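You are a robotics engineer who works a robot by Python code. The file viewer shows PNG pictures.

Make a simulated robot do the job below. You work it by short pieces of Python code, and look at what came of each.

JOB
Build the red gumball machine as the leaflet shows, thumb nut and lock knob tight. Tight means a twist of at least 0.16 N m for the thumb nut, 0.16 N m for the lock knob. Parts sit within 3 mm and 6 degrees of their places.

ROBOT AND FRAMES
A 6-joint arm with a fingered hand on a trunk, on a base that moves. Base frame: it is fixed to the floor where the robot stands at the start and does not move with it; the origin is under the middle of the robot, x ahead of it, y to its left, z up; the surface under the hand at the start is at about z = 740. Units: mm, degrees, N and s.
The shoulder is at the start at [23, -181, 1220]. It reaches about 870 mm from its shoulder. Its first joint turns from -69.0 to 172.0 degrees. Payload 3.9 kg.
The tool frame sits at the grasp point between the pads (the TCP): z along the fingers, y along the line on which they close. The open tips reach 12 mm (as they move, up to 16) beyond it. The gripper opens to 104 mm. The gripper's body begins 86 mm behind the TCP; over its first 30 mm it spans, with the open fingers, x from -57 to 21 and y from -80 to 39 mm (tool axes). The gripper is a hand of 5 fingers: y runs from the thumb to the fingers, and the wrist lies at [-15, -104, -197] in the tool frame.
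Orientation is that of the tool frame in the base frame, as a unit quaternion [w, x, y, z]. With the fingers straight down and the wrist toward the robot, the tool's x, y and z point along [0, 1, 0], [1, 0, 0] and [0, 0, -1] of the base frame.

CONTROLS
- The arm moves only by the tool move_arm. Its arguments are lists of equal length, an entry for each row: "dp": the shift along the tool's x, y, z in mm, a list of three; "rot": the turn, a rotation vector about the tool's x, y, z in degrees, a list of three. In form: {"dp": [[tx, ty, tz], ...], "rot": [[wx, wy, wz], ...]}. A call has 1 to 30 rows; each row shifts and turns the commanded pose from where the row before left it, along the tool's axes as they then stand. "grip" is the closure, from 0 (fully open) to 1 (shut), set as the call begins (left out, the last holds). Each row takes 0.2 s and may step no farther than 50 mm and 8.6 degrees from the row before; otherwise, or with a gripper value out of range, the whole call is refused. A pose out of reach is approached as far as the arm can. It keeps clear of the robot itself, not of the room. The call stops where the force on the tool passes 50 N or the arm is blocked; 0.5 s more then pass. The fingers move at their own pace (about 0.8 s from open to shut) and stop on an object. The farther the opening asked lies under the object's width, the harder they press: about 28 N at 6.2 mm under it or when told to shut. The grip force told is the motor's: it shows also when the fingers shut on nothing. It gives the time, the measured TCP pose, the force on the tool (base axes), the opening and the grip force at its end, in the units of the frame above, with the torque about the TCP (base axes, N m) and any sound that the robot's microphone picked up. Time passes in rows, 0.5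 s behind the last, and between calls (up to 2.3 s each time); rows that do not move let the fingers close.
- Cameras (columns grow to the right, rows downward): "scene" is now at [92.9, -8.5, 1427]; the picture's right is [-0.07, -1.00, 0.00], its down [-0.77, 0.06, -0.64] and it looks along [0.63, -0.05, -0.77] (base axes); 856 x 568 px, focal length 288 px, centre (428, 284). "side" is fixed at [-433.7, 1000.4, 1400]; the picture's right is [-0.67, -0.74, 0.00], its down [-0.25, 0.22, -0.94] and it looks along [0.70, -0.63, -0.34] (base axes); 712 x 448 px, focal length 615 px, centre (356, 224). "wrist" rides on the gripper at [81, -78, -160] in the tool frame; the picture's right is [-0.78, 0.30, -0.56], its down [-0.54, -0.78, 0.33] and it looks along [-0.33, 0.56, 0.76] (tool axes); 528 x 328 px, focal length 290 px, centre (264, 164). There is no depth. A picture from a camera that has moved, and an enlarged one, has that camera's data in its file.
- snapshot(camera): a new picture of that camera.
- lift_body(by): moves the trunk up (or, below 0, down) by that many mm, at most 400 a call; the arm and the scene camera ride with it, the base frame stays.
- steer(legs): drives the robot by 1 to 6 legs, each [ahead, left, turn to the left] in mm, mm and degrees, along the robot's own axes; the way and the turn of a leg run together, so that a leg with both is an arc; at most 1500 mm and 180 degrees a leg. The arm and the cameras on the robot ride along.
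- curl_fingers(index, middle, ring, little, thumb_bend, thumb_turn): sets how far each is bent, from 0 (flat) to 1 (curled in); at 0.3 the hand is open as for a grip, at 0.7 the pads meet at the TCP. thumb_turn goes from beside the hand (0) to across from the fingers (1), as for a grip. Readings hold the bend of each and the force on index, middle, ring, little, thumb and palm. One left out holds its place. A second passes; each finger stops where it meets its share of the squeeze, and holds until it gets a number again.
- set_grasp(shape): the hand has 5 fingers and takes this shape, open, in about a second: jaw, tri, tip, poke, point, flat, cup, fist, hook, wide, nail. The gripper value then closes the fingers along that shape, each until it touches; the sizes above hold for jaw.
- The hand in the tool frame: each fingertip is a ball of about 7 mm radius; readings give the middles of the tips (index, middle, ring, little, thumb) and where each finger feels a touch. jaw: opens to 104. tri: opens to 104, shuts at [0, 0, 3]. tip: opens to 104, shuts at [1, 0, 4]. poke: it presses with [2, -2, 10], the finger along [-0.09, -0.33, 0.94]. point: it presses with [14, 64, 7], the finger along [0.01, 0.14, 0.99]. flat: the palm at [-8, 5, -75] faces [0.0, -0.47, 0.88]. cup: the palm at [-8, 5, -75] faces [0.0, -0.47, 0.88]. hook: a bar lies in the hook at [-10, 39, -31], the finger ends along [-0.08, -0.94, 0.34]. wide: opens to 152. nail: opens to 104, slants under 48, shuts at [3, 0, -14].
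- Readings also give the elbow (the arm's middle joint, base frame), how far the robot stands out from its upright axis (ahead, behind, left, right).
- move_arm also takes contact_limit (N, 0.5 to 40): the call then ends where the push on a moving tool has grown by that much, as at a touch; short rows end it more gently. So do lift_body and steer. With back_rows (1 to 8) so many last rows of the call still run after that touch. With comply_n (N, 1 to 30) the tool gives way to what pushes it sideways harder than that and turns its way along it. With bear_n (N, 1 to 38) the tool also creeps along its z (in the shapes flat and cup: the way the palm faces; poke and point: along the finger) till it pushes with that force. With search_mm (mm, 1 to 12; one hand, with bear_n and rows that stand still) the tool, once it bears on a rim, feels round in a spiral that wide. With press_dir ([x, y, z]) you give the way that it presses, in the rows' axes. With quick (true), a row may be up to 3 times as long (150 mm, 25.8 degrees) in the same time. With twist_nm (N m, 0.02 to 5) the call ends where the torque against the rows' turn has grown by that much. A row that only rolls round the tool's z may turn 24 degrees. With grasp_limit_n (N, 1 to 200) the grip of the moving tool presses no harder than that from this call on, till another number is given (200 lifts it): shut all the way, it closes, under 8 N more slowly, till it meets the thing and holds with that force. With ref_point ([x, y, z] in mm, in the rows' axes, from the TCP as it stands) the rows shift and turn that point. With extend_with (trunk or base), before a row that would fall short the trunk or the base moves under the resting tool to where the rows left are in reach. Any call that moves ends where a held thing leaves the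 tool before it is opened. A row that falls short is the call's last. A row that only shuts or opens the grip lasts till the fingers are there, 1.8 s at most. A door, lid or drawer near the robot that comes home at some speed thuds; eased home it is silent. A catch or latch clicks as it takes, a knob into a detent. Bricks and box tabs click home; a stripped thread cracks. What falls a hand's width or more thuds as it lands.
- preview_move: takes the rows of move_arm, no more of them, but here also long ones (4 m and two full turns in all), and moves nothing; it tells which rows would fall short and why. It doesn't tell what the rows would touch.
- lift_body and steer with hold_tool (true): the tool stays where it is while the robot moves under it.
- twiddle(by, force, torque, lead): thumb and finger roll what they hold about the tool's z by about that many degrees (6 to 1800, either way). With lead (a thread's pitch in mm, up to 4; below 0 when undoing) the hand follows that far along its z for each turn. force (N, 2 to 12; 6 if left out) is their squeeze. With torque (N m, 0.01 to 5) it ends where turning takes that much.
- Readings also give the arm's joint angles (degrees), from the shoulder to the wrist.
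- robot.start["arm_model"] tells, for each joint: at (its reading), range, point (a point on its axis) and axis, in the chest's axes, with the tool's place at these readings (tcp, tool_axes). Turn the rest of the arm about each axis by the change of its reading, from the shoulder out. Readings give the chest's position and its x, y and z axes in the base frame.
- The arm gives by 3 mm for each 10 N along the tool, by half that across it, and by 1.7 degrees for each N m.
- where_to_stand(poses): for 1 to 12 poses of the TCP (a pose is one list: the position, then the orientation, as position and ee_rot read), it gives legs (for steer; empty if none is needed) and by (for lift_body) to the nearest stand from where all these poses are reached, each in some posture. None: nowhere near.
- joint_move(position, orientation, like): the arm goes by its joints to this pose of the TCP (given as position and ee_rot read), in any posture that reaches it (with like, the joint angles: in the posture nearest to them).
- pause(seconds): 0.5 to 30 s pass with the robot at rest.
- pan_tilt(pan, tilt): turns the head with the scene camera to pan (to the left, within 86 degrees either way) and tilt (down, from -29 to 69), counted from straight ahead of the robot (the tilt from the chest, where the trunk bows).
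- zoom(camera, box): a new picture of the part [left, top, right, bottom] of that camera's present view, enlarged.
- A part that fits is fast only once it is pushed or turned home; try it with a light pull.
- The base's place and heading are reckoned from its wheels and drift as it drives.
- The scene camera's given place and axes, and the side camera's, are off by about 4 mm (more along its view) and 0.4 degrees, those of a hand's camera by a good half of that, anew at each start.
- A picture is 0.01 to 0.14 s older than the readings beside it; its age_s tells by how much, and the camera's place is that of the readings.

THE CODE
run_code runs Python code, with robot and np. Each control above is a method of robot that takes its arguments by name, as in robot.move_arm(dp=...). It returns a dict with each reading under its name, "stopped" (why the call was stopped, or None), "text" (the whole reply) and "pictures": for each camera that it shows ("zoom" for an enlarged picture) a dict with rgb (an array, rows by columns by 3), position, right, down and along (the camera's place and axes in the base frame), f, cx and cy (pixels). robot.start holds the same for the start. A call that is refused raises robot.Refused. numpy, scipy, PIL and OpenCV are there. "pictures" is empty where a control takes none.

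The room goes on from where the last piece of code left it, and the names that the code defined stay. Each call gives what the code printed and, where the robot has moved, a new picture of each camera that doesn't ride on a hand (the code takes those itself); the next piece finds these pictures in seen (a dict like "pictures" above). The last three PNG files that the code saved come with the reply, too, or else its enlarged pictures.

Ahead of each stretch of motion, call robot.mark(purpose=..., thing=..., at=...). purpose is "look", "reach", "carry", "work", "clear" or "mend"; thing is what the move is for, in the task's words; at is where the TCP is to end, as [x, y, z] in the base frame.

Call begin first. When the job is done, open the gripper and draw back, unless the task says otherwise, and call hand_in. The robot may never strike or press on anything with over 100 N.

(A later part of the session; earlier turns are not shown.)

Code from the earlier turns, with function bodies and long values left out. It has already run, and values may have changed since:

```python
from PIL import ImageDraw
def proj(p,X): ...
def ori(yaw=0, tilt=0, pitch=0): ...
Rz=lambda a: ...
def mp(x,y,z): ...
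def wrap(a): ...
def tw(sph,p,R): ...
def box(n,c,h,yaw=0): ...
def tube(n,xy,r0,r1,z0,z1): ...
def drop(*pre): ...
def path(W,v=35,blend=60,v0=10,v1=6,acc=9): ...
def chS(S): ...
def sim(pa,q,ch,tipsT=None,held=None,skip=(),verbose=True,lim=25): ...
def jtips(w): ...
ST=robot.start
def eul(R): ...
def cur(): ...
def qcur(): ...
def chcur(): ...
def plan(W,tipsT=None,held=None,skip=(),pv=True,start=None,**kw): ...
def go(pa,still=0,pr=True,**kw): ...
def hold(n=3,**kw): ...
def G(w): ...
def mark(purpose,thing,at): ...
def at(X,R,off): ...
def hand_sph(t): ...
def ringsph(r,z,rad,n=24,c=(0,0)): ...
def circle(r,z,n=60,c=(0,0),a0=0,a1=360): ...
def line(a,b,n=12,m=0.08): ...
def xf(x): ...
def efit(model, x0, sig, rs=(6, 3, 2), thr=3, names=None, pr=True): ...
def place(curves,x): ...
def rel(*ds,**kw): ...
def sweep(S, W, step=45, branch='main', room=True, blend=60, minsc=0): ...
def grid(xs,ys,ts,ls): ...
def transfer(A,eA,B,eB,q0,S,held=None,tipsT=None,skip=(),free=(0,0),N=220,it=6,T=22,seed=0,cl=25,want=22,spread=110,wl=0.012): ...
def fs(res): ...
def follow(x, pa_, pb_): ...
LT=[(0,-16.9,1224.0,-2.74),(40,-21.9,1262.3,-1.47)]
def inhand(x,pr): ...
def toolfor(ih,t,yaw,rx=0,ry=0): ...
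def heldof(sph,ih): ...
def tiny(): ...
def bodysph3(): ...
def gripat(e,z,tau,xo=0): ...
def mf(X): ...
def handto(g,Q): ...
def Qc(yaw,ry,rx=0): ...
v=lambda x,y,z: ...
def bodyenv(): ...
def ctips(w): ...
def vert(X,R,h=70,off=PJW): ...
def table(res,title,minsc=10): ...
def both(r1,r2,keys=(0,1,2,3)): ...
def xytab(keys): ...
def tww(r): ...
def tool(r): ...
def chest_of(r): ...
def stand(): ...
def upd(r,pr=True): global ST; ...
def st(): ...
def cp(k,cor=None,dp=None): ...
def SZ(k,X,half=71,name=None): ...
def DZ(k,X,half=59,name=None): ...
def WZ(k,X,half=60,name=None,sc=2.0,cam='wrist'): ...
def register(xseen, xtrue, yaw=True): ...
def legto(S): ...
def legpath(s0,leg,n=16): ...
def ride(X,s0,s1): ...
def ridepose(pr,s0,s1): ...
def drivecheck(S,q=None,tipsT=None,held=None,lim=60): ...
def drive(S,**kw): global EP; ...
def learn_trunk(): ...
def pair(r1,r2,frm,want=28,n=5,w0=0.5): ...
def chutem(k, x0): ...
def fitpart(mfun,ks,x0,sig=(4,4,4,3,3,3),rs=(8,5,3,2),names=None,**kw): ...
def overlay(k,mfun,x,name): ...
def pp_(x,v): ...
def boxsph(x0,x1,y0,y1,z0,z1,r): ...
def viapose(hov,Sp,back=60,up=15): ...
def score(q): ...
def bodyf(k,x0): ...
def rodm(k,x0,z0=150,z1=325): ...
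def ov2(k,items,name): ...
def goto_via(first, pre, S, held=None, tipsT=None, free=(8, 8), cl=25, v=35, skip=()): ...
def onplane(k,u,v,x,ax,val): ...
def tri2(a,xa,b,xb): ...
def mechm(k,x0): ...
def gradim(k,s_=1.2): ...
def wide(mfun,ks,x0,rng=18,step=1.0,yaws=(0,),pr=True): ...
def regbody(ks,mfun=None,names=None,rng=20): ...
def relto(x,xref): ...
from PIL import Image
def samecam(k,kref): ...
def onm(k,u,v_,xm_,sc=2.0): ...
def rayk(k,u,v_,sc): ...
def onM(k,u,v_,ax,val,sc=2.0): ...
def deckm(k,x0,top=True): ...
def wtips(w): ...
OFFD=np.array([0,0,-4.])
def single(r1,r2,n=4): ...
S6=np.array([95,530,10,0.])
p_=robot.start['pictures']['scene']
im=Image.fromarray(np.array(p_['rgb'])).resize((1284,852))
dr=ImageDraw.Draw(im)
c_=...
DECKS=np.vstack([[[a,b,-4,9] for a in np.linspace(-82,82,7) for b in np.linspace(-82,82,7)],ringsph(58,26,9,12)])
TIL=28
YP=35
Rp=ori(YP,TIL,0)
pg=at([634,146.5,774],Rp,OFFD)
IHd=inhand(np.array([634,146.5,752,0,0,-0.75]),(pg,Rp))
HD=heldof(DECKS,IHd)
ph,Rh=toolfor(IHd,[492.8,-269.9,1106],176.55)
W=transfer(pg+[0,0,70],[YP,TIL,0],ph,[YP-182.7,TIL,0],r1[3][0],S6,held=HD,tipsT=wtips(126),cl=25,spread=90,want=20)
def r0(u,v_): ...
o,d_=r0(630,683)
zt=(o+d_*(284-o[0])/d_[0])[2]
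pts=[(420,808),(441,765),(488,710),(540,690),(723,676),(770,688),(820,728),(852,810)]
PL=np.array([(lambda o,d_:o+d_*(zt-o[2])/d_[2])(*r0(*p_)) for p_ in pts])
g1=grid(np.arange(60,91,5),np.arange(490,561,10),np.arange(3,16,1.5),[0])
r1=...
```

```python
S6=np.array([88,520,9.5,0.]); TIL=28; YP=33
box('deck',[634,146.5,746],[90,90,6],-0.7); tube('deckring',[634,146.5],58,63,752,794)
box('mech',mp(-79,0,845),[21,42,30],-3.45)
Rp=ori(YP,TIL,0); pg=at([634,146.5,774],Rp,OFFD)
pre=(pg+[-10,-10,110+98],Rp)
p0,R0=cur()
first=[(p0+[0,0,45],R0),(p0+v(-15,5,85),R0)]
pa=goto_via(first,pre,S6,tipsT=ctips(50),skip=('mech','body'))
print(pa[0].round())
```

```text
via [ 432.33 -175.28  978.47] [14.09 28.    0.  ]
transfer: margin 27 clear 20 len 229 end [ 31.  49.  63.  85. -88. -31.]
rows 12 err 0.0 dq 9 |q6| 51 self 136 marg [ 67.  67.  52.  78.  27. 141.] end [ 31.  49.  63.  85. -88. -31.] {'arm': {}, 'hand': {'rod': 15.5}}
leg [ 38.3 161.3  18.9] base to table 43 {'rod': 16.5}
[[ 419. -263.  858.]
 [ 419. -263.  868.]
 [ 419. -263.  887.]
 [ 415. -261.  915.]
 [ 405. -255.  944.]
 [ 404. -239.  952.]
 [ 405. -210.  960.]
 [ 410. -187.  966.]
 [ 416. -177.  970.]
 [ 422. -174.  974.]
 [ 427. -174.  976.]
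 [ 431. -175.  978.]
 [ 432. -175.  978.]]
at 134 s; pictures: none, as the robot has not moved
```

```python
pre=(pg+[-25,20,125+98],Rp)
pa=goto_via(first,pre,S6,tipsT=ctips(50),skip=('mech','body'))
```

```text
via [ 427.86 -142.04  993.47] [14.09 28.    0.  ]
transfer: margin 32 clear 29 len 249 end [ 22.  53.  77.  91. -83. -22.]
rows 12 err 0.0 dq 7 |q6| 51 self 136 marg [ 67.  67.  52.  73.  32. 150.] end [ 22.  53.  77.  91. -83. -22.] {'arm': {}, 'hand': {'rod': 15.5}}
leg [ 38.3 161.3  18.9] base to table 43 {'rod': 46.5}
at 134 s; pictures: none, as the robot has not moved
```

```python
mark('clear','coin mechanism',first[-1][0])
r=hold(2,grip=G(46))
r=go(pa,contact_limit=None) if False else go(pa)
mark('reach','deck',pg)
drive(S6)
r=upd(robot.lift_body(by=-98)); print(stand())
r=upd(robot.set_grasp(shape='wide')); print(ST['fingertips'],ST['width'])
```

```text
t 135.5 p [ 421.3 -262.7  857.5] ytp [-3.2 -8.1 -0.2] F [0.3, 0.1, -0.3] M [0.03, -0.01, 0.02] w 46.4 ff [0.0, 0.1, 0.1, 0.0, 0.1, 0.0]  {'mean force': [-0.53, -0.52, 0.15]}
t 138.3 p [ 427.3 -142.3  993. ] ytp [14.5 27.7 -0.1] F [1.0, 0.4, 0.4] M [0.0, -0.01, 0.02] w 46.4 ff [0.1, 0.0, 0.0, 0.0, 0.0, 0.0]  
t 140.2 p [608.2 167.6 992.2] ytp [33.2 27.7 -0.2] F [-0.3, -0.2, -0.9] M [-0.02, 0.01, -0.01] w 46.4 ff [0.0, 0.0, 0.0, 0.0, 0.1, 0.0]  
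stand [ 91.7 519.8   9.   98. ]
t 142.0 p [608.  167.  894.6] ytp [33.2 27.7 -0.2] F [0.9, 0.4, -0.5] M [0.01, -0.01, -0.03] w 46.4 ff [0.1, 0.1, 0.1, 0.0, 0.1, 0.1]  
[ 91.69 519.85   8.99   0.  ]
t 142.9 p [608.4 168.2 894.2] ytp [33.2 27.7 -0.2] F [0.1, 0.8, -0.1] M [0.01, -0.02, -0.04] w 148.7 ff [0.0, 0.0, 0.0, 0.1, 0.0, 0.0]  
[[6.0, 82.7, -13.8], [-10.5, 77.6, -9.6], [-27.5, 77.9, -12.8], [-47.3, 70.1, -30.6], [-1.1, -83.9, -14.1]] 148.7
at 143 s; pictures: scene, side
```

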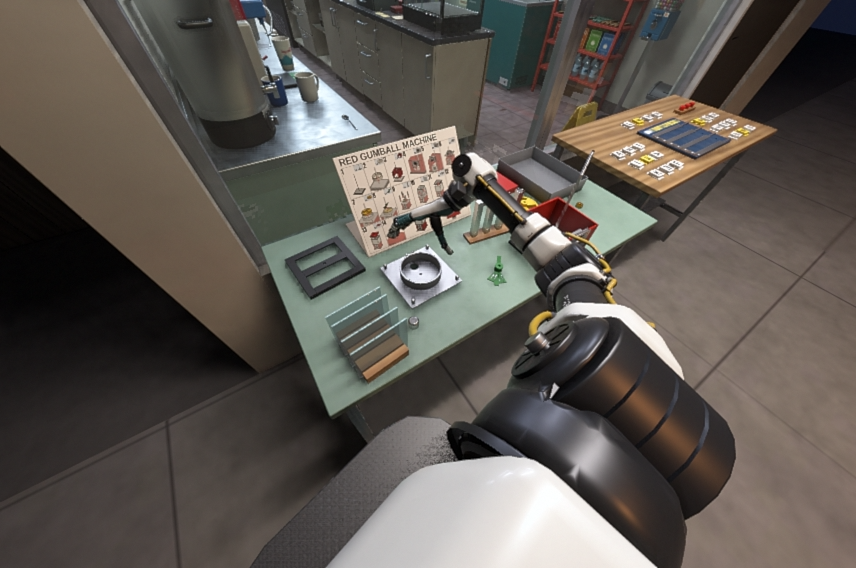

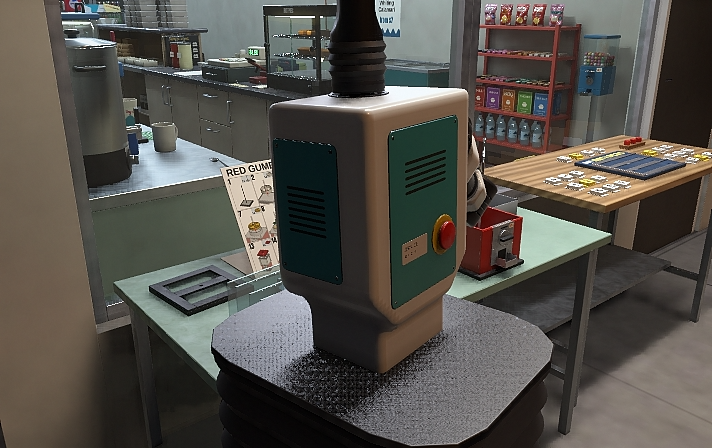

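```python
def deckm(k,x0,top=True):
    t,R=xf(x0); c=R.T@(cp(k)['position']-t); a=np.degrees(np.arctan2(c[1],c[0])); L=[]
    for i in range(4):
        Q=Rz(90*i); n=Q@[1,0,0]
        if c@n>90: L.append(line(Q@[DM[0],-90,-DM[1]],Q@[DM[0],90,-DM[1]],14))
        else: L.append(line(Q@[DM[0],-90,0],Q@[DM[0],90,0],14))
    L.append(circle(DM[2],DM[3],40,a0=a-100,a1=a+100))
    if top:
        L.append(circle(DM[4],0,14)); L.append(circle(DM[5],0,20,c=(DM[6],0)))
    return L
DM=[90,4,62.9,34,5.05,14.65,36.5]
SZ('s41',[634,146.5,765],half=48); WZ('w41',[634,146.5,765],half=150); SZ('s42',mp(0,0,900),half=80,name='s42.png')
x=wide(deckm,['s41'],[634.1,146.5,752,0,0,-0.75],15,yaws=(-1,0,1))
def dmod(ks):
    def f(y):
        DM[:]=y[6:13]; return {k:place(deckm(k,x),y[:6]) for k in ks}
    return f
y=efit(dmod(['s41','w41']),np.r_[x,DM],[3,3,1.0,.01,.01,1,.5,.7,.5,1,.3,.3,.5],rs=(4,3,2),names={'s41':'o1.png','w41':'o2.png'})
DM[:]=y[6:]
```

```text
wide [633.1  143.5  752.     0.     0.    -0.75] score 3.07 next 2.13
fit [631.25 143.9  752.86   0.    -0.    -0.96  90.     0.53  62.45  34.     4.86  14.22  36.03] sd [0.09 0.07 0.17 0.01 0.01 0.05 0.08 0.27 0.07 0.17 0.07 0.08 0.14] n 186 inl 0.92
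at 143 s; pictures: s42.png, o1.png, o2.png
```

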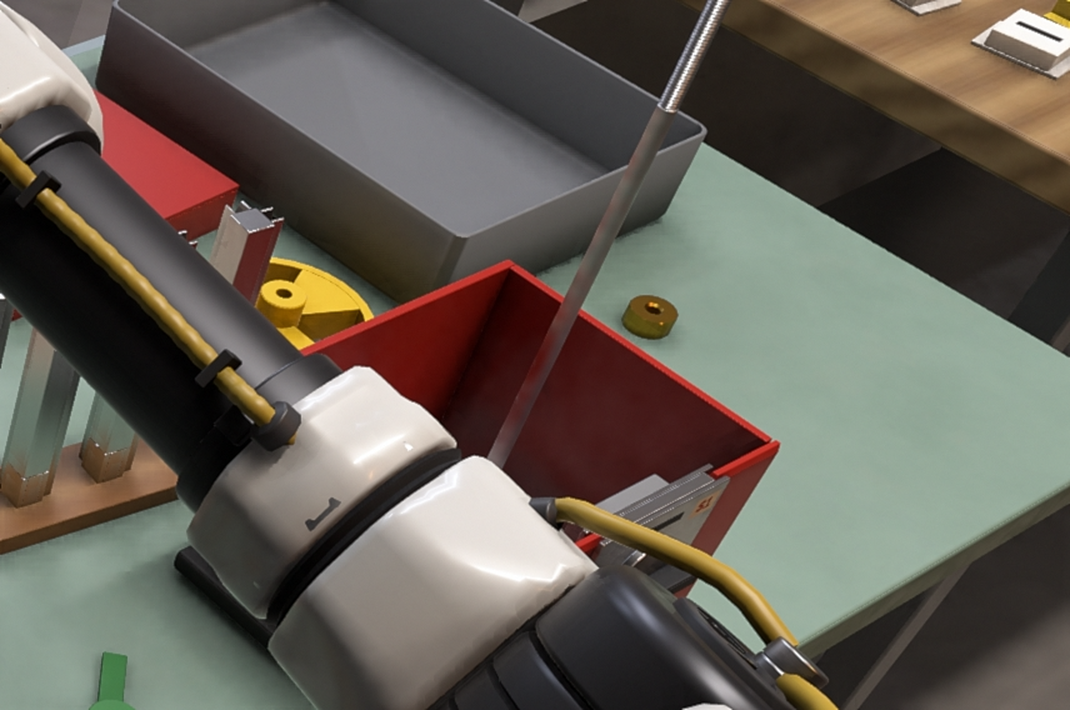

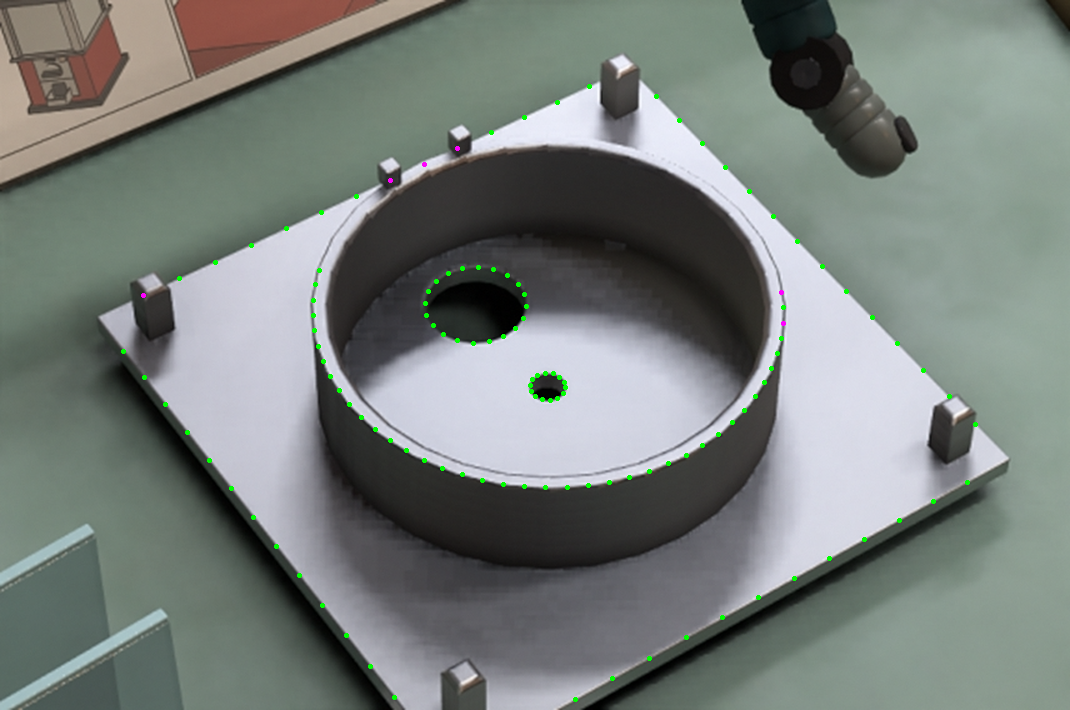

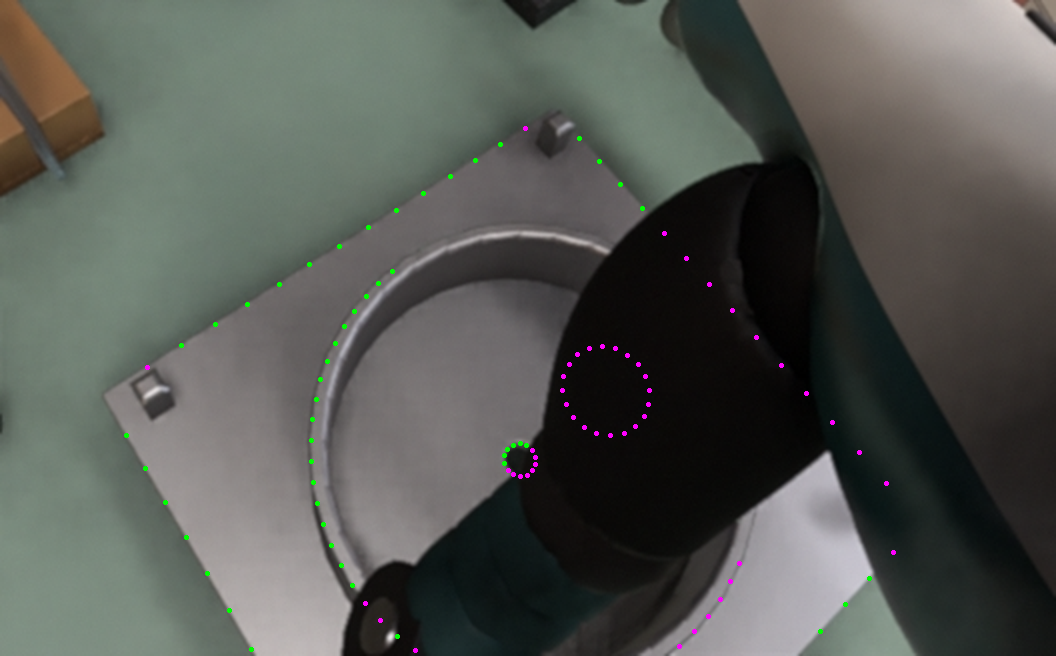

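```python
def bodyrod(k,x0): return bodyf(k,x0)+rodm(k,x0)
xb=regbody(['s42'],bodyrod,names={'s42':'o1.png'},rng=12)
DM[1]=0.4
XD=fitpart(deckm,['s41','w41'],wide(deckm,['s41'],[634,146.5,752.5,0,0,-0.75],10),(3,3,1,.01,.01,1),rs=(3,2,2))
print(stand(),cur()[0],eul(cur()[1]))
```

```text
wide [ 489.74 -273.73  755.      0.      0.    176.55] score 1.77 next 1.65
fit [ 489.98 -272.48  755.      0.     -0.26  176.31] sd [0.11 0.14 0.01 0.01 0.04 0.1 ] n 98 inl 0.92
frame mended by [2.8 2.8] 0.24 deg
wide [632.   147.5  752.5    0.     0.    -0.75] score 3.49 next 2.01
fit [632.25 147.26 752.88   0.    -0.    -0.73] sd [0.06 0.05 0.09 0.01 0.01 0.05] n 187 inl 0.93
[ 91.16 520.94   9.23   0.  ] [609.29 171.43 894.2 ] [33.44 27.7  -0.18]
at 143 s; pictures: o1.png
```

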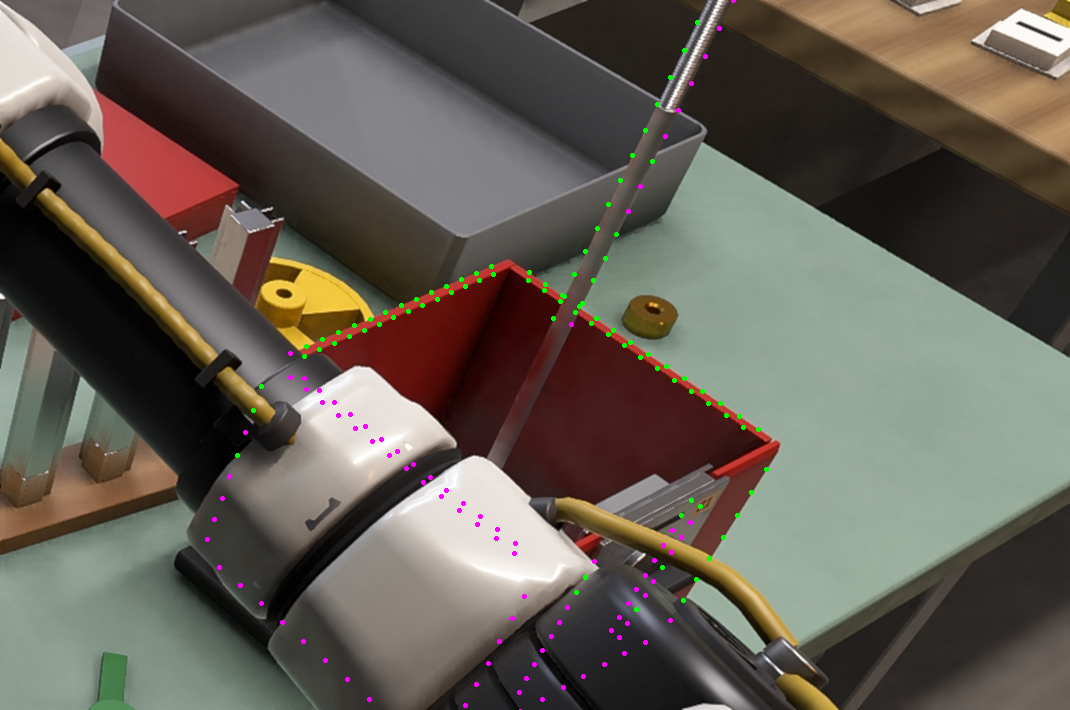

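```python
print(ST['bend'])
TW=np.array(ST['fingertips'],float)
def wtips(w):
    b=jtips(104); t=np.clip((w-104)/45,0,1); x=b+(TW-b)*t; x[:,2]+=2*4*t*(1-t); return x
TIL=29; YP=33
Rp=ori(YP,TIL,0); hx=Rz(YP)@[0,1,0]; hy=Rz(YP)@[1,0,0]
pg=np.r_[XD[:2],774.3]+4.5*hx+0.5*hy
H=tw(hand_sph(wtips(125)),pg,Rp); print('rod gap',(np.linalg.norm(H[:,:2]-XD[:2],axis=1)-H[:,3]-4).min())
print('tips',((wtips(125)@Rp.T+pg)-np.r_[XD[:2],0]).round(1))
drop('deck'); box('deck',[*XD[:2],746.5],[90,90,6.4],XD[5]); tube('deckring',XD[:2],58,62.6,752,787)
for i in range(4): box('deckpeg%d'%i,np.r_[XD[:2],762]+Rz(XD[5]+90*i)@[78.5,78.5,0],[4,4,9],XD[5])
pa=plan([(pg+[0,0,45],Rp,30),(pg,Rp)],tipsT=TW,pv=False,v=25,v1=4)
```

```text
[0.15, 0.19, 0.18, 0.12, 0.0, 1.0]
rod gap 14.00029805812957
tips [[ 54.6  45.4 779.7]
 [ 60.   32.9 769.4]
 [ 69.6  19.3 764.3]
 [ 78.3  -3.7 772.1]
 [-60.5 -36.5 777.1]]
rows 7 err 0.0 dq 8 |q6| 82 self 155 marg [ 87.  64.  39.  71.  30. 124.] end [ 39.  41.  41.  78. -84. -48.] {'arm': {}, 'hand': {'deck': 12.3, 'deckring': 8.2, 'deckpeg2': 22.4}}
at 143 s; pictures: none, as the robot has not moved
```

```python
mark('reach','deck',pg)
r=go(pa)
r=hold(1,grip=1-113/152,grasp_limit_n=30)
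r=hold(2)
print(ST['fingertips'],ST['touch'] if 'touch' in ST else '',ST['finger_force'])
SZ('s43',[632,147,775],half=48,name='s43.png'); WZ('w43',[632,147,760],half=130,name='w43.png')
```

```text
t 144.7 p [629.7 150.9 773.7] ytp [32.8 29.2  0.2] F [-0.1, 1.2, 0.7] M [0.0, 0.05, 0.01] w 152.2 ff [0.0, 0.1, 0.1, 0.0, 0.7, 0.0]  
t 145.9 p [629.9 150.5 774.2] ytp [32.8 29.2  0.2] F [0.6, -0.1, 1.7] M [0.02, -0.07, -0.08] w 126.6 ff [3.3, 0.4, 0.8, 0.0, 4.1, 0.1]  {'mean force': [-0.29, -0.66, 1.64]}
t 146.8 p [630.4 151.  774. ] ytp [32.6 29.3  0.8] F [1.8, -1.0, 1.5] M [0.23, -0.28, -0.09] w 121.1 ff [11.1, 3.2, 2.9, 0.0, 15.6, 0.0]  {'mean force': [1.56, -1.06, 2.33]}
[[6.3, 69.2, -3.7], [-10.7, 67.6, -1.4], [-27.1, 63.5, -1.6], [-43.9, 59.7, -21.2], [0.9, -68.1, -4.5]] [[5.9, 62.8, -11.9], [-9.7, 61.3, -0.3], [-27.2, 59.8, -1.8], None, [-0.8, -62.3, -16.5]] 15.0
at 147 s; pictures: scene, side, s43.png, w43.png
```

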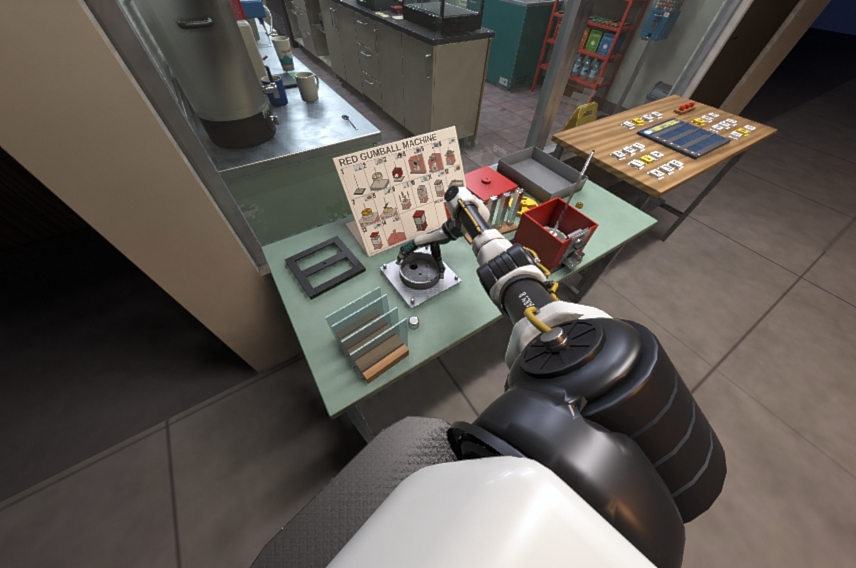

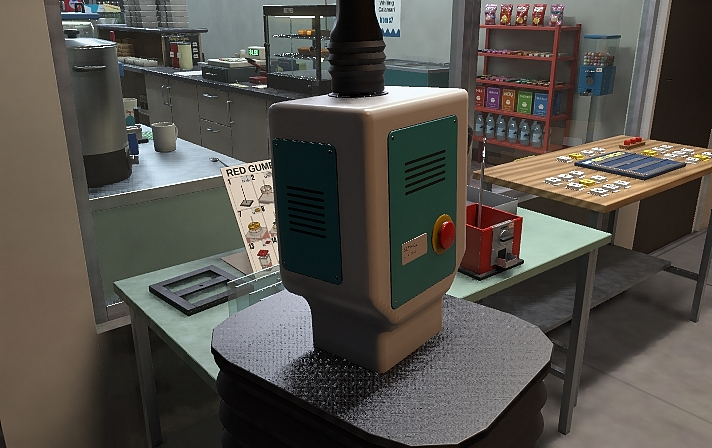

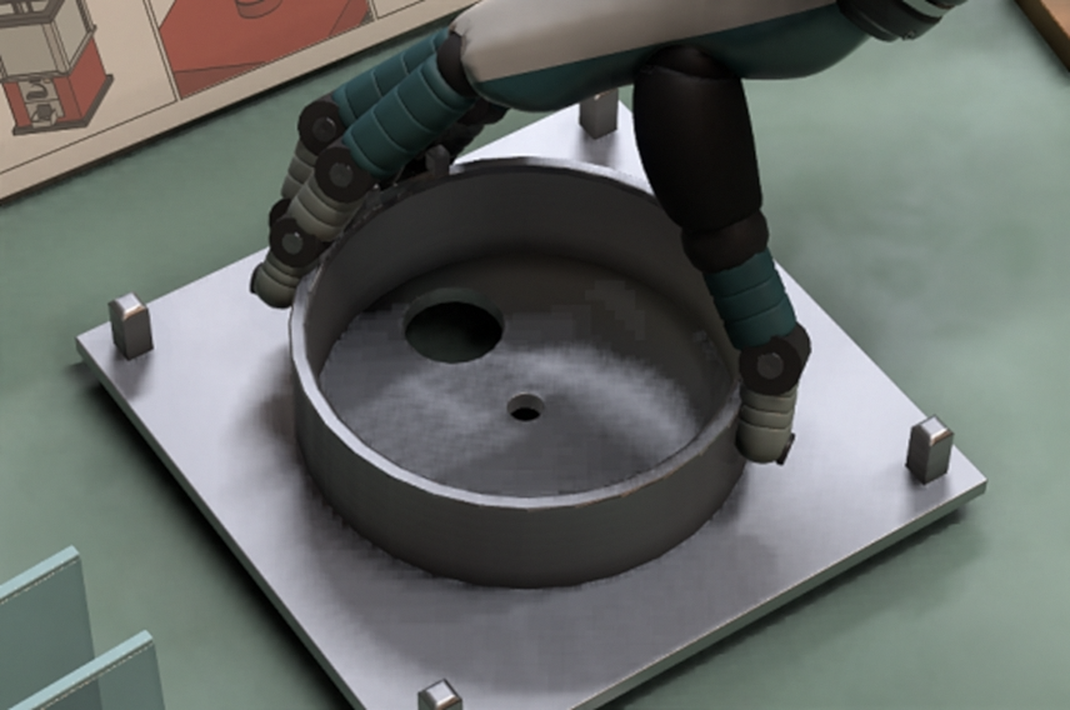

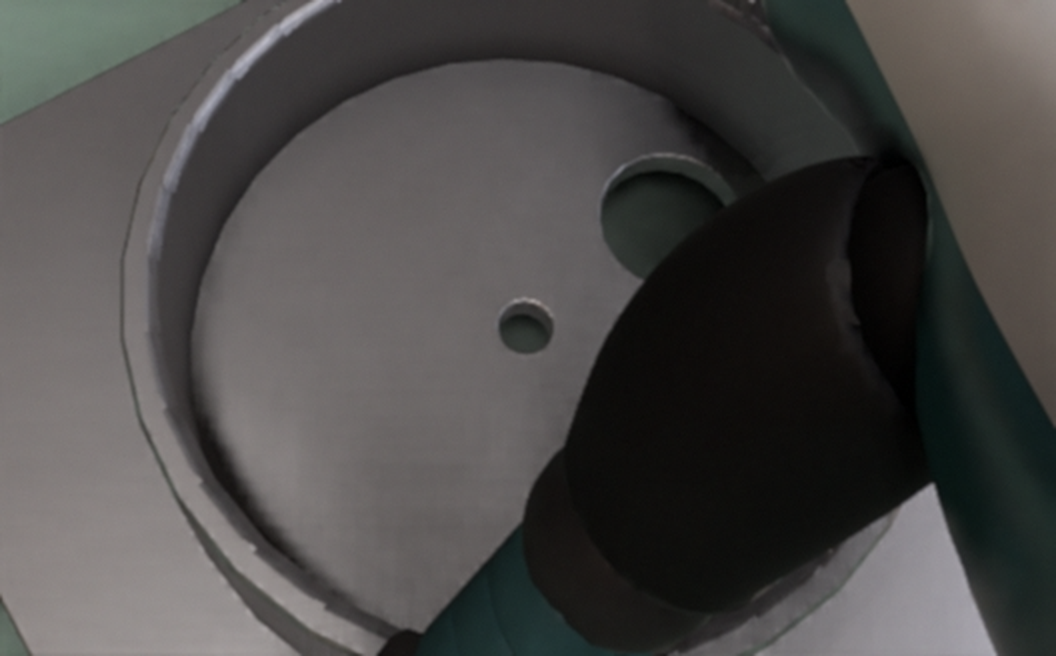

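```python
mark('carry','deck',[492.8,-269.9,902])
r=hold(2,grip=1-106/152)
print(ST['fingertips'],ST['touch'],ST['finger_force'])
pose_p=cur()
r=go(rel((0,0,45),v=12,v0=4,v1=6))
print(ST['fingertips'],ST['touch'],ST['finger_force'])
x0=follow(XD,pose_p,cur())
SZ('s44',x0[:3]+[0,0,15],half=48); WZ('w44',x0[:3],half=190)
x44=fitpart(deckm,['s44','w44'],x0,(3,3,3,3,3,3),rs=(8,5,3,2),names={'s44':'o1.png','w44':'o2.png'}); print(x0)
```

```text
t 147.8 p [630.5 150.8 774.4] ytp [32.7 29.1  0.8] F [2.0, -1.1, 3.2] M [0.18, -0.24, -0.02] w 120.5 ff [15.0, 5.5, 4.6, 0.1, 23.0, 0.0]  {'mean force': [2.3, -0.93, 3.05]}
[[5.4, 69.6, -2.5], [-10.9, 66.2, -0.5], [-28.0, 64.6, -2.4], [-43.9, 59.7, -21.2], [1.0, -68.1, -2.7]] [[6.3, 63.0, -10.0], [-10.0, 61.8, 0.4], [-26.5, 59.3, -2.2], None, [0.4, -62.3, -15.9]] 22.1
t 149.3 p [629.7 151.7 818.9] ytp [32.8 29.   0.1] F [0.3, 0.4, -4.9] M [-0.03, -0.03, 0.0] w 119.4 ff [19.1, 7.8, 6.8, 0.0, 33.3, 0.0]  
[[6.0, 67.6, -1.9], [-10.7, 65.1, -0.5], [-27.6, 63.5, -1.5], [-43.9, 59.7, -21.2], [1.5, -68.5, -3.2]] [[7.1, 61.0, -8.2], [-9.8, 60.0, 1.0], [-27.5, 58.2, -2.4], None, [-0.3, -62.7, -15.9]] 28.3
fit [631.88 148.32 796.32  -1.41  -0.07  -0.16] sd [0.06 0.04 0.08 0.06 0.04 0.07] n 187 inl 0.85
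[631.28 147.97 797.4   -0.51   0.5   -0.6 ]
at 149 s; pictures: scene, side, o1.png, o2.png
```

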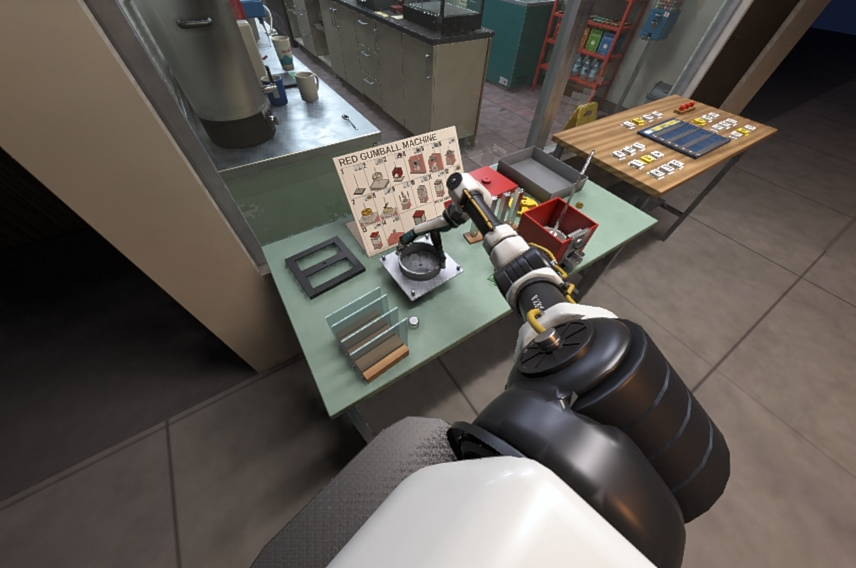

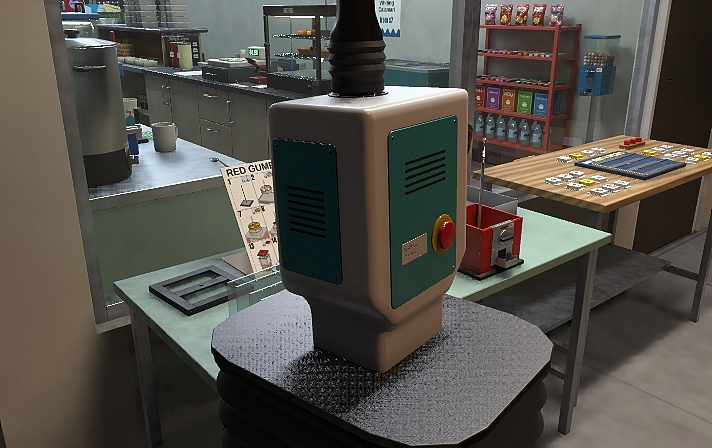

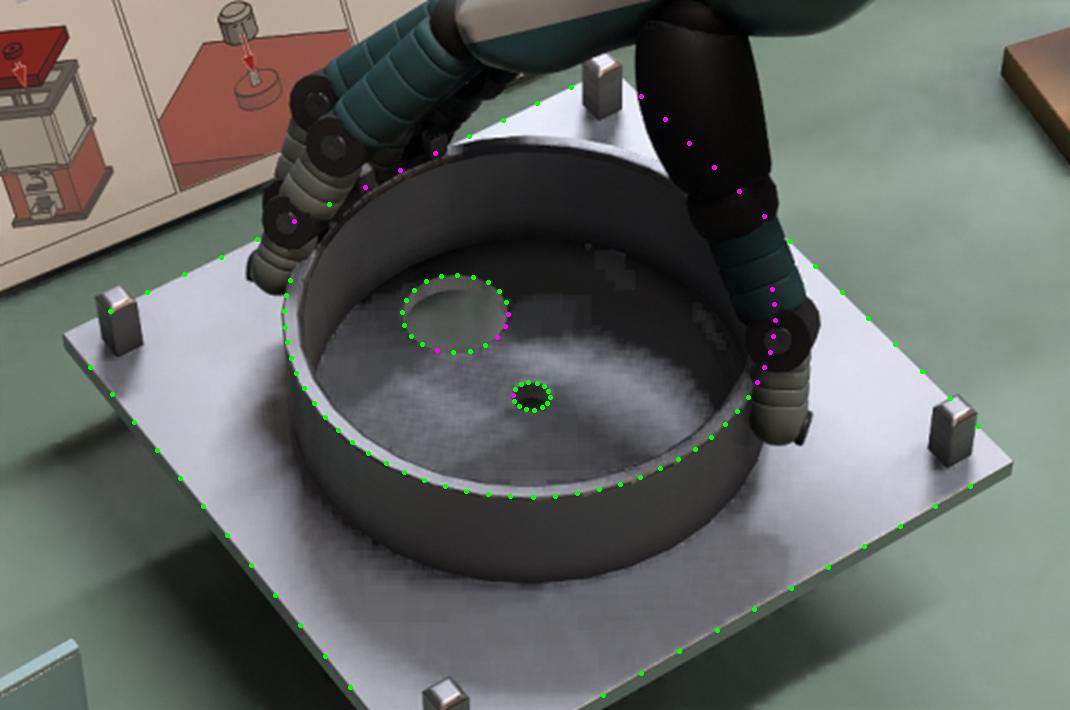

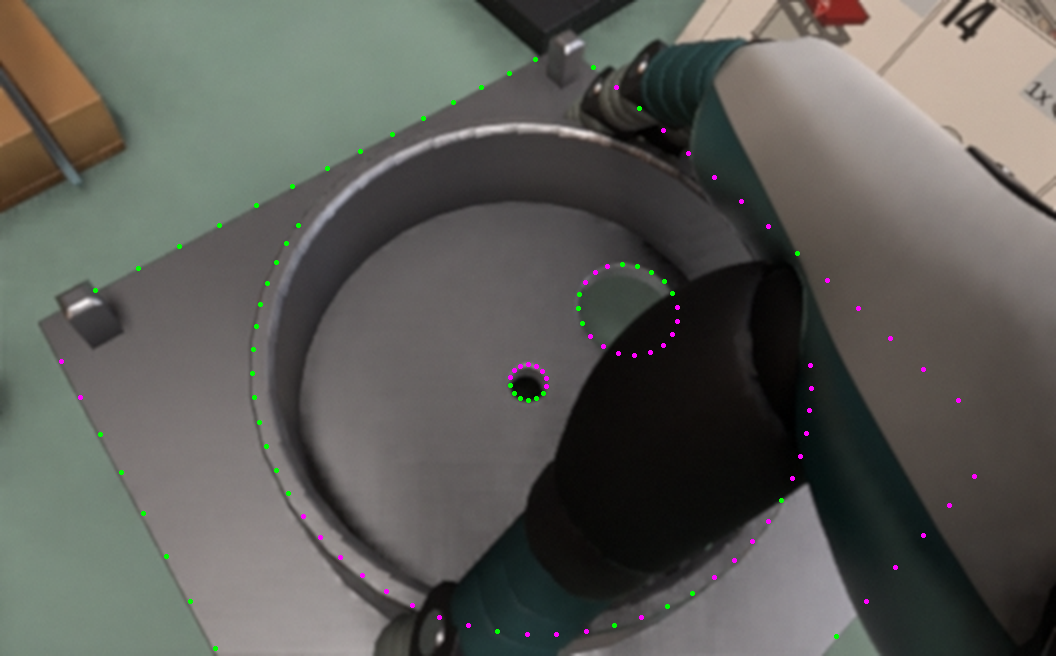

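```python
drop('deck')
IHd=inhand(x44,cur()); HD=heldof(DECKS,IHd); pose_p=cur(); xp=x44.copy()
RODXY=np.array([492.85,-270.0])
ph,Rh=toolfor(IHd,[*RODXY,1112],176.55); e1=eul(Rh); print(ph,e1)
p0,R0=cur(); e0=eul(R0); e1[0]=e0[0]+wrap(e1[0]-e0[0]); 
if e1[0]>e0[0]: e1[0]-=360
A=p0+[0,0,25]
for seed in (0,1):
    W=transfer(A,e0,ph,e1,qcur(),chcur(),held=HD,tipsT=ST['fingertips'],cl=40,spread=80,want=16,wl=0.02,seed=seed,it=8)
    pa=plan([(A,R0,20)]+W[1:],held=HD,pv=False,v=30,v0=8,v1=5); print(sim(pa,qcur(),chcur(),ST['fingertips'],HD,verbose=False,lim=70))  if False else None
    o=sim(pa,qcur(),chcur(),ST['fingertips'],HD,verbose=False,lim=70); print(o['held'],o['hand'],o['arm'])
    print(np.array([w[0] for w in W]).round().T)
    globals()['pa%d'%seed]=pa
```

```text
[ 494.85 -272.98 1134.66] [-150.46   30.18    0.76]
transfer: margin 18 clear 25 len 1204 end [ 65.  60.  38. -21. -97. 111.]
rows 39 err 0.0 dq 6 |q6| 66 self 160 marg [96. 68. 36. 77. 17. 61.] end [ 65.  60.  38. -21. -97. 111.] {'arm': {}, 'hand': {}, 'held': {'rod': 15.0}}
{'table': 41.2, 'rod': 15.0, 'post0': 48.8, 'knob': 38.7, 'frame': 56.4, 'leaf0': 63.7, 'leaf1': 59.3, 'leaf2': 52.5, 'leaf3': 51.6, 'leaf4': 59.7} {'table': 59.9, 'rod': 45.0} {}
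[[ 630.  655.  675.  689.  698.  701.  698.  689.  673.  651.  623.  587.  545.  495.]
 [ 152.  114.   76.   39.    4.  -32.  -66.  -99. -131. -162. -191. -220. -247. -273.]
 [ 844.  890.  934.  976. 1014. 1049. 1080. 1106. 1127. 1142. 1151. 1153. 1148. 1135.]]
transfer: margin 18 clear 26 len 1198 end [ 65.  60.  38. -21. -97. 111.]
rows 39 err 0.0 dq 7 |q6| 59 self 160 marg [88. 68. 36. 77. 17. 61.] end [ 65.  60.  38. -21. -97. 111.] {'arm': {}, 'hand': {}, 'held': {'rod': 15.0}}
{'table': 41.2, 'rod': 15.0, 'post0': 45.1, 'knob': 38.7, 'frame': 56.4, 'leaf0': 63.7, 'leaf1': 54.4, 'leaf2': 47.6, 'leaf3': 48.9, 'leaf4': 60.7} {'table': 59.9, 'rod': 43.2} {}
[[ 630.  649.  666.  681.  691.  697.  698.  693.  682.  662.  635.  598.  552.  495.]
 [ 152.  126.   98.   68.   36.    3.  -31.  -66. -101. -136. -172. -206. -240. -273.]
 [ 844.  874.  908.  944.  980. 1016. 1050. 1081. 1108. 1129. 1144. 1150. 1148. 1135.]]
at 149 s; pictures: none, as the robot has not moved
```

```python
pa=plan([(A,R0,20)]+W[1:],held=HD,pv=False,v=43,v0=9,v1=6,acc=10)
if len(pa[0])<=31:
    r=go(pa)
    x0=follow(xp,pose_p,cur()); print(x0)
    SZ('s45',x0[:3]+[0,0,-10],half=60); WZ('w45',x0[:3],half=190); WZ('w46',x0[:3],half=35,name='w46.png')
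    x45=fitpart(deckm,['s45','w45'],x0,(3,3,3,3,3,3),rs=(8,5,3,2),names={'s45':'o1.png','w45':'o2.png'})
```

```text
rows 29 err 0.0 dq 9 |q6| 59 self 160 marg [88. 68. 36. 77. 17. 61.] end [ 65.  60.  38. -21. -97. 111.] {'arm': {}, 'hand': {}, 'held': {'rod': 15.0}}
t 156.3 p [ 496.6 -274.  1135.6] ytp [-150.3   30.2    0.9] F [0.5, -0.9, -5.2] M [-0.02, 0.04, -0.05] w 118.3 ff [16.7, 8.2, 7.7, 0.0, 31.7, 0.0]  
[ 494.58 -271.01 1112.94   -0.06    0.1   176.69]
fit [ 495.17 -270.53 1111.28    2.03    1.21  177.59] sd [0.07 0.08 0.08 0.05 0.07 0.1 ] n 134 inl 0.69
at 156 s; pictures: scene, side, w46.png, o1.png, o2.png
```

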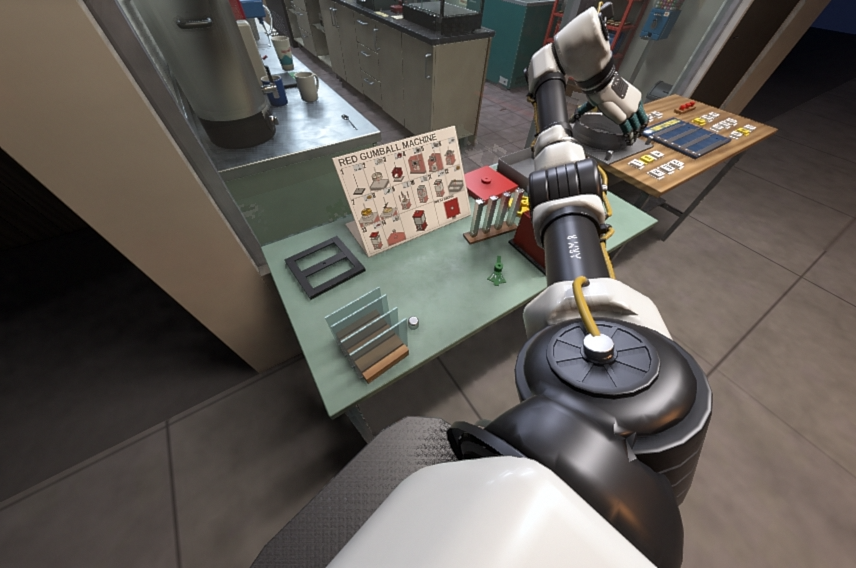

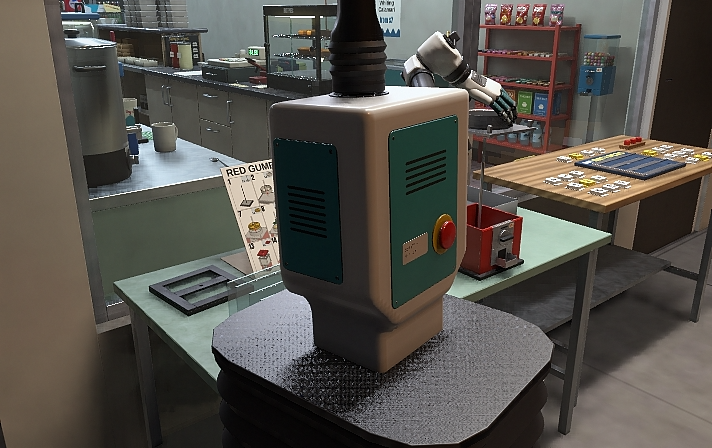

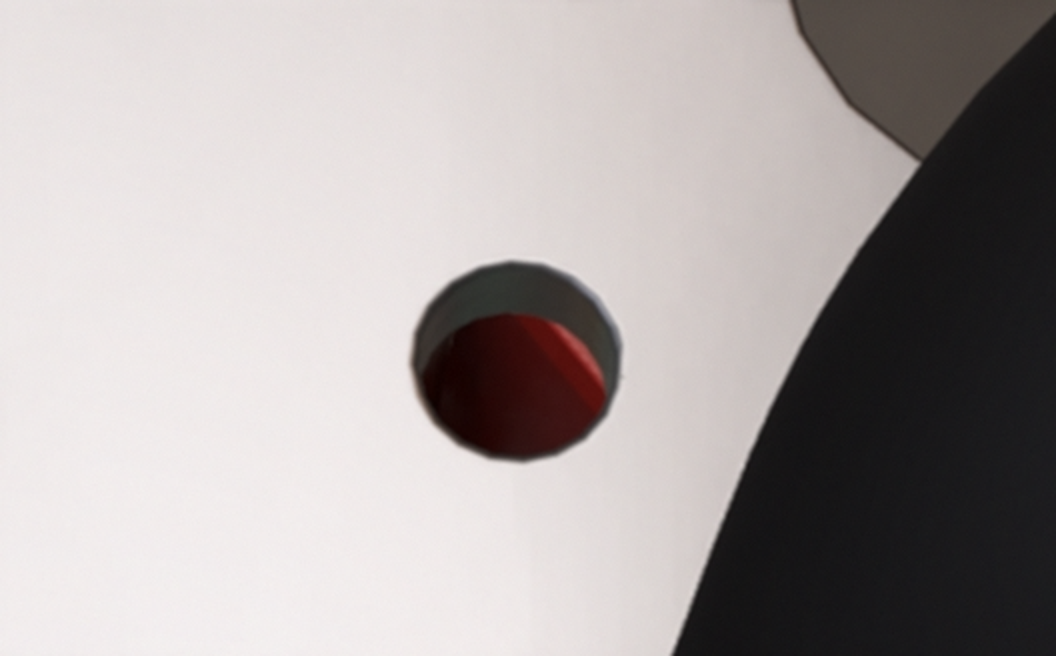

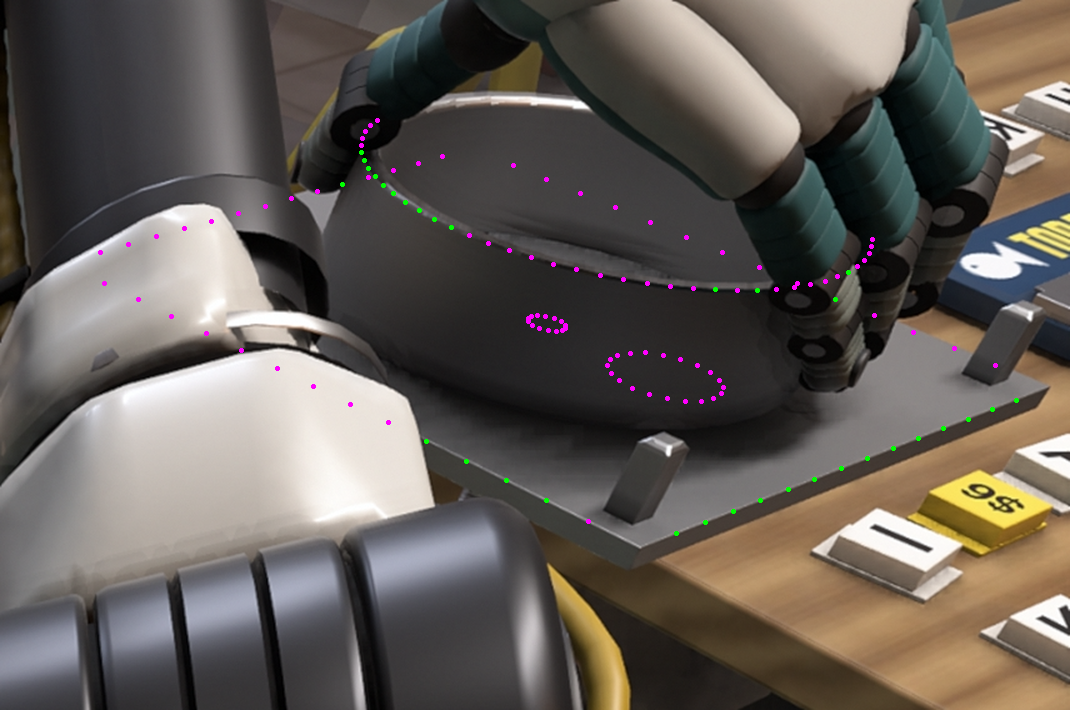

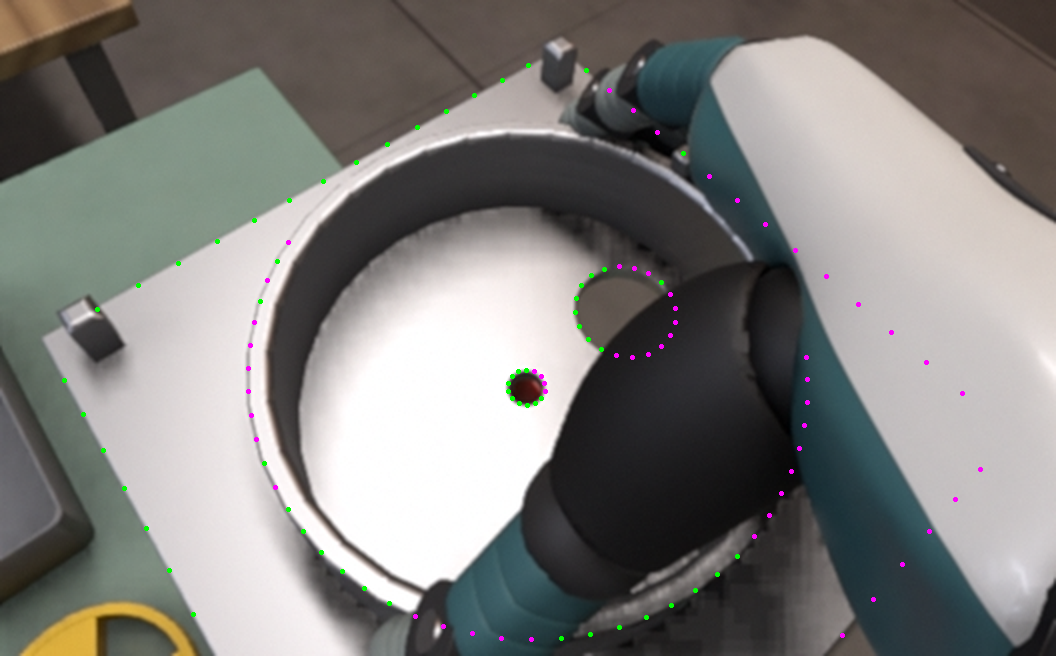

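```python
IHd=inhand(x45,cur()); pose_p=cur(); xp=x45.copy()
p1,R1=toolfor(IHd,[*RODXY,1092.5],176.55); print(p1-cur()[0],eul(R1))
r=go(path([cur(),(p1+[0,0,8],R1),(p1,R1)],v=8,v0=6,v1=4,blend=4),contact_limit=4)
x0=follow(xp,pose_p,cur()); print(x0)
SZ('s47',x0[:3]+[0,0,-10],half=60); WZ('w47',x0[:3],half=190); WZ('w48',x0[:3],half=35,name='w48.png'); DZ('d47',x0[:3]+[0,0,-10],half=45,name='d47.png')
x47=fitpart(deckm,['s47','w47'],x0,(3,3,3,3,3,3),rs=(5,3,2))
```

```text
[ -2.88   1.38 -18.65] [-151.39   32.54    0.83]
t 157.6 p [ 491.9 -272.6 1115.9] ytp [-151.4   32.6    0.8] F [1.0, -0.1, -5.3] M [0.0, 0.01, -0.02] w 118.1 ff [16.6, 8.5, 7.5, 0.1, 32.0, 0.1]  
[ 491.07 -270.07 1091.45   -0.07   -0.07  176.57]
fit [ 492.08 -270.24 1092.9    -0.28   -0.6   176.35] sd [0.06 0.09 0.08 0.04 0.07 0.07] n 129 inl 0.80
at 158 s; pictures: scene, side, w48.png, d47.png
```

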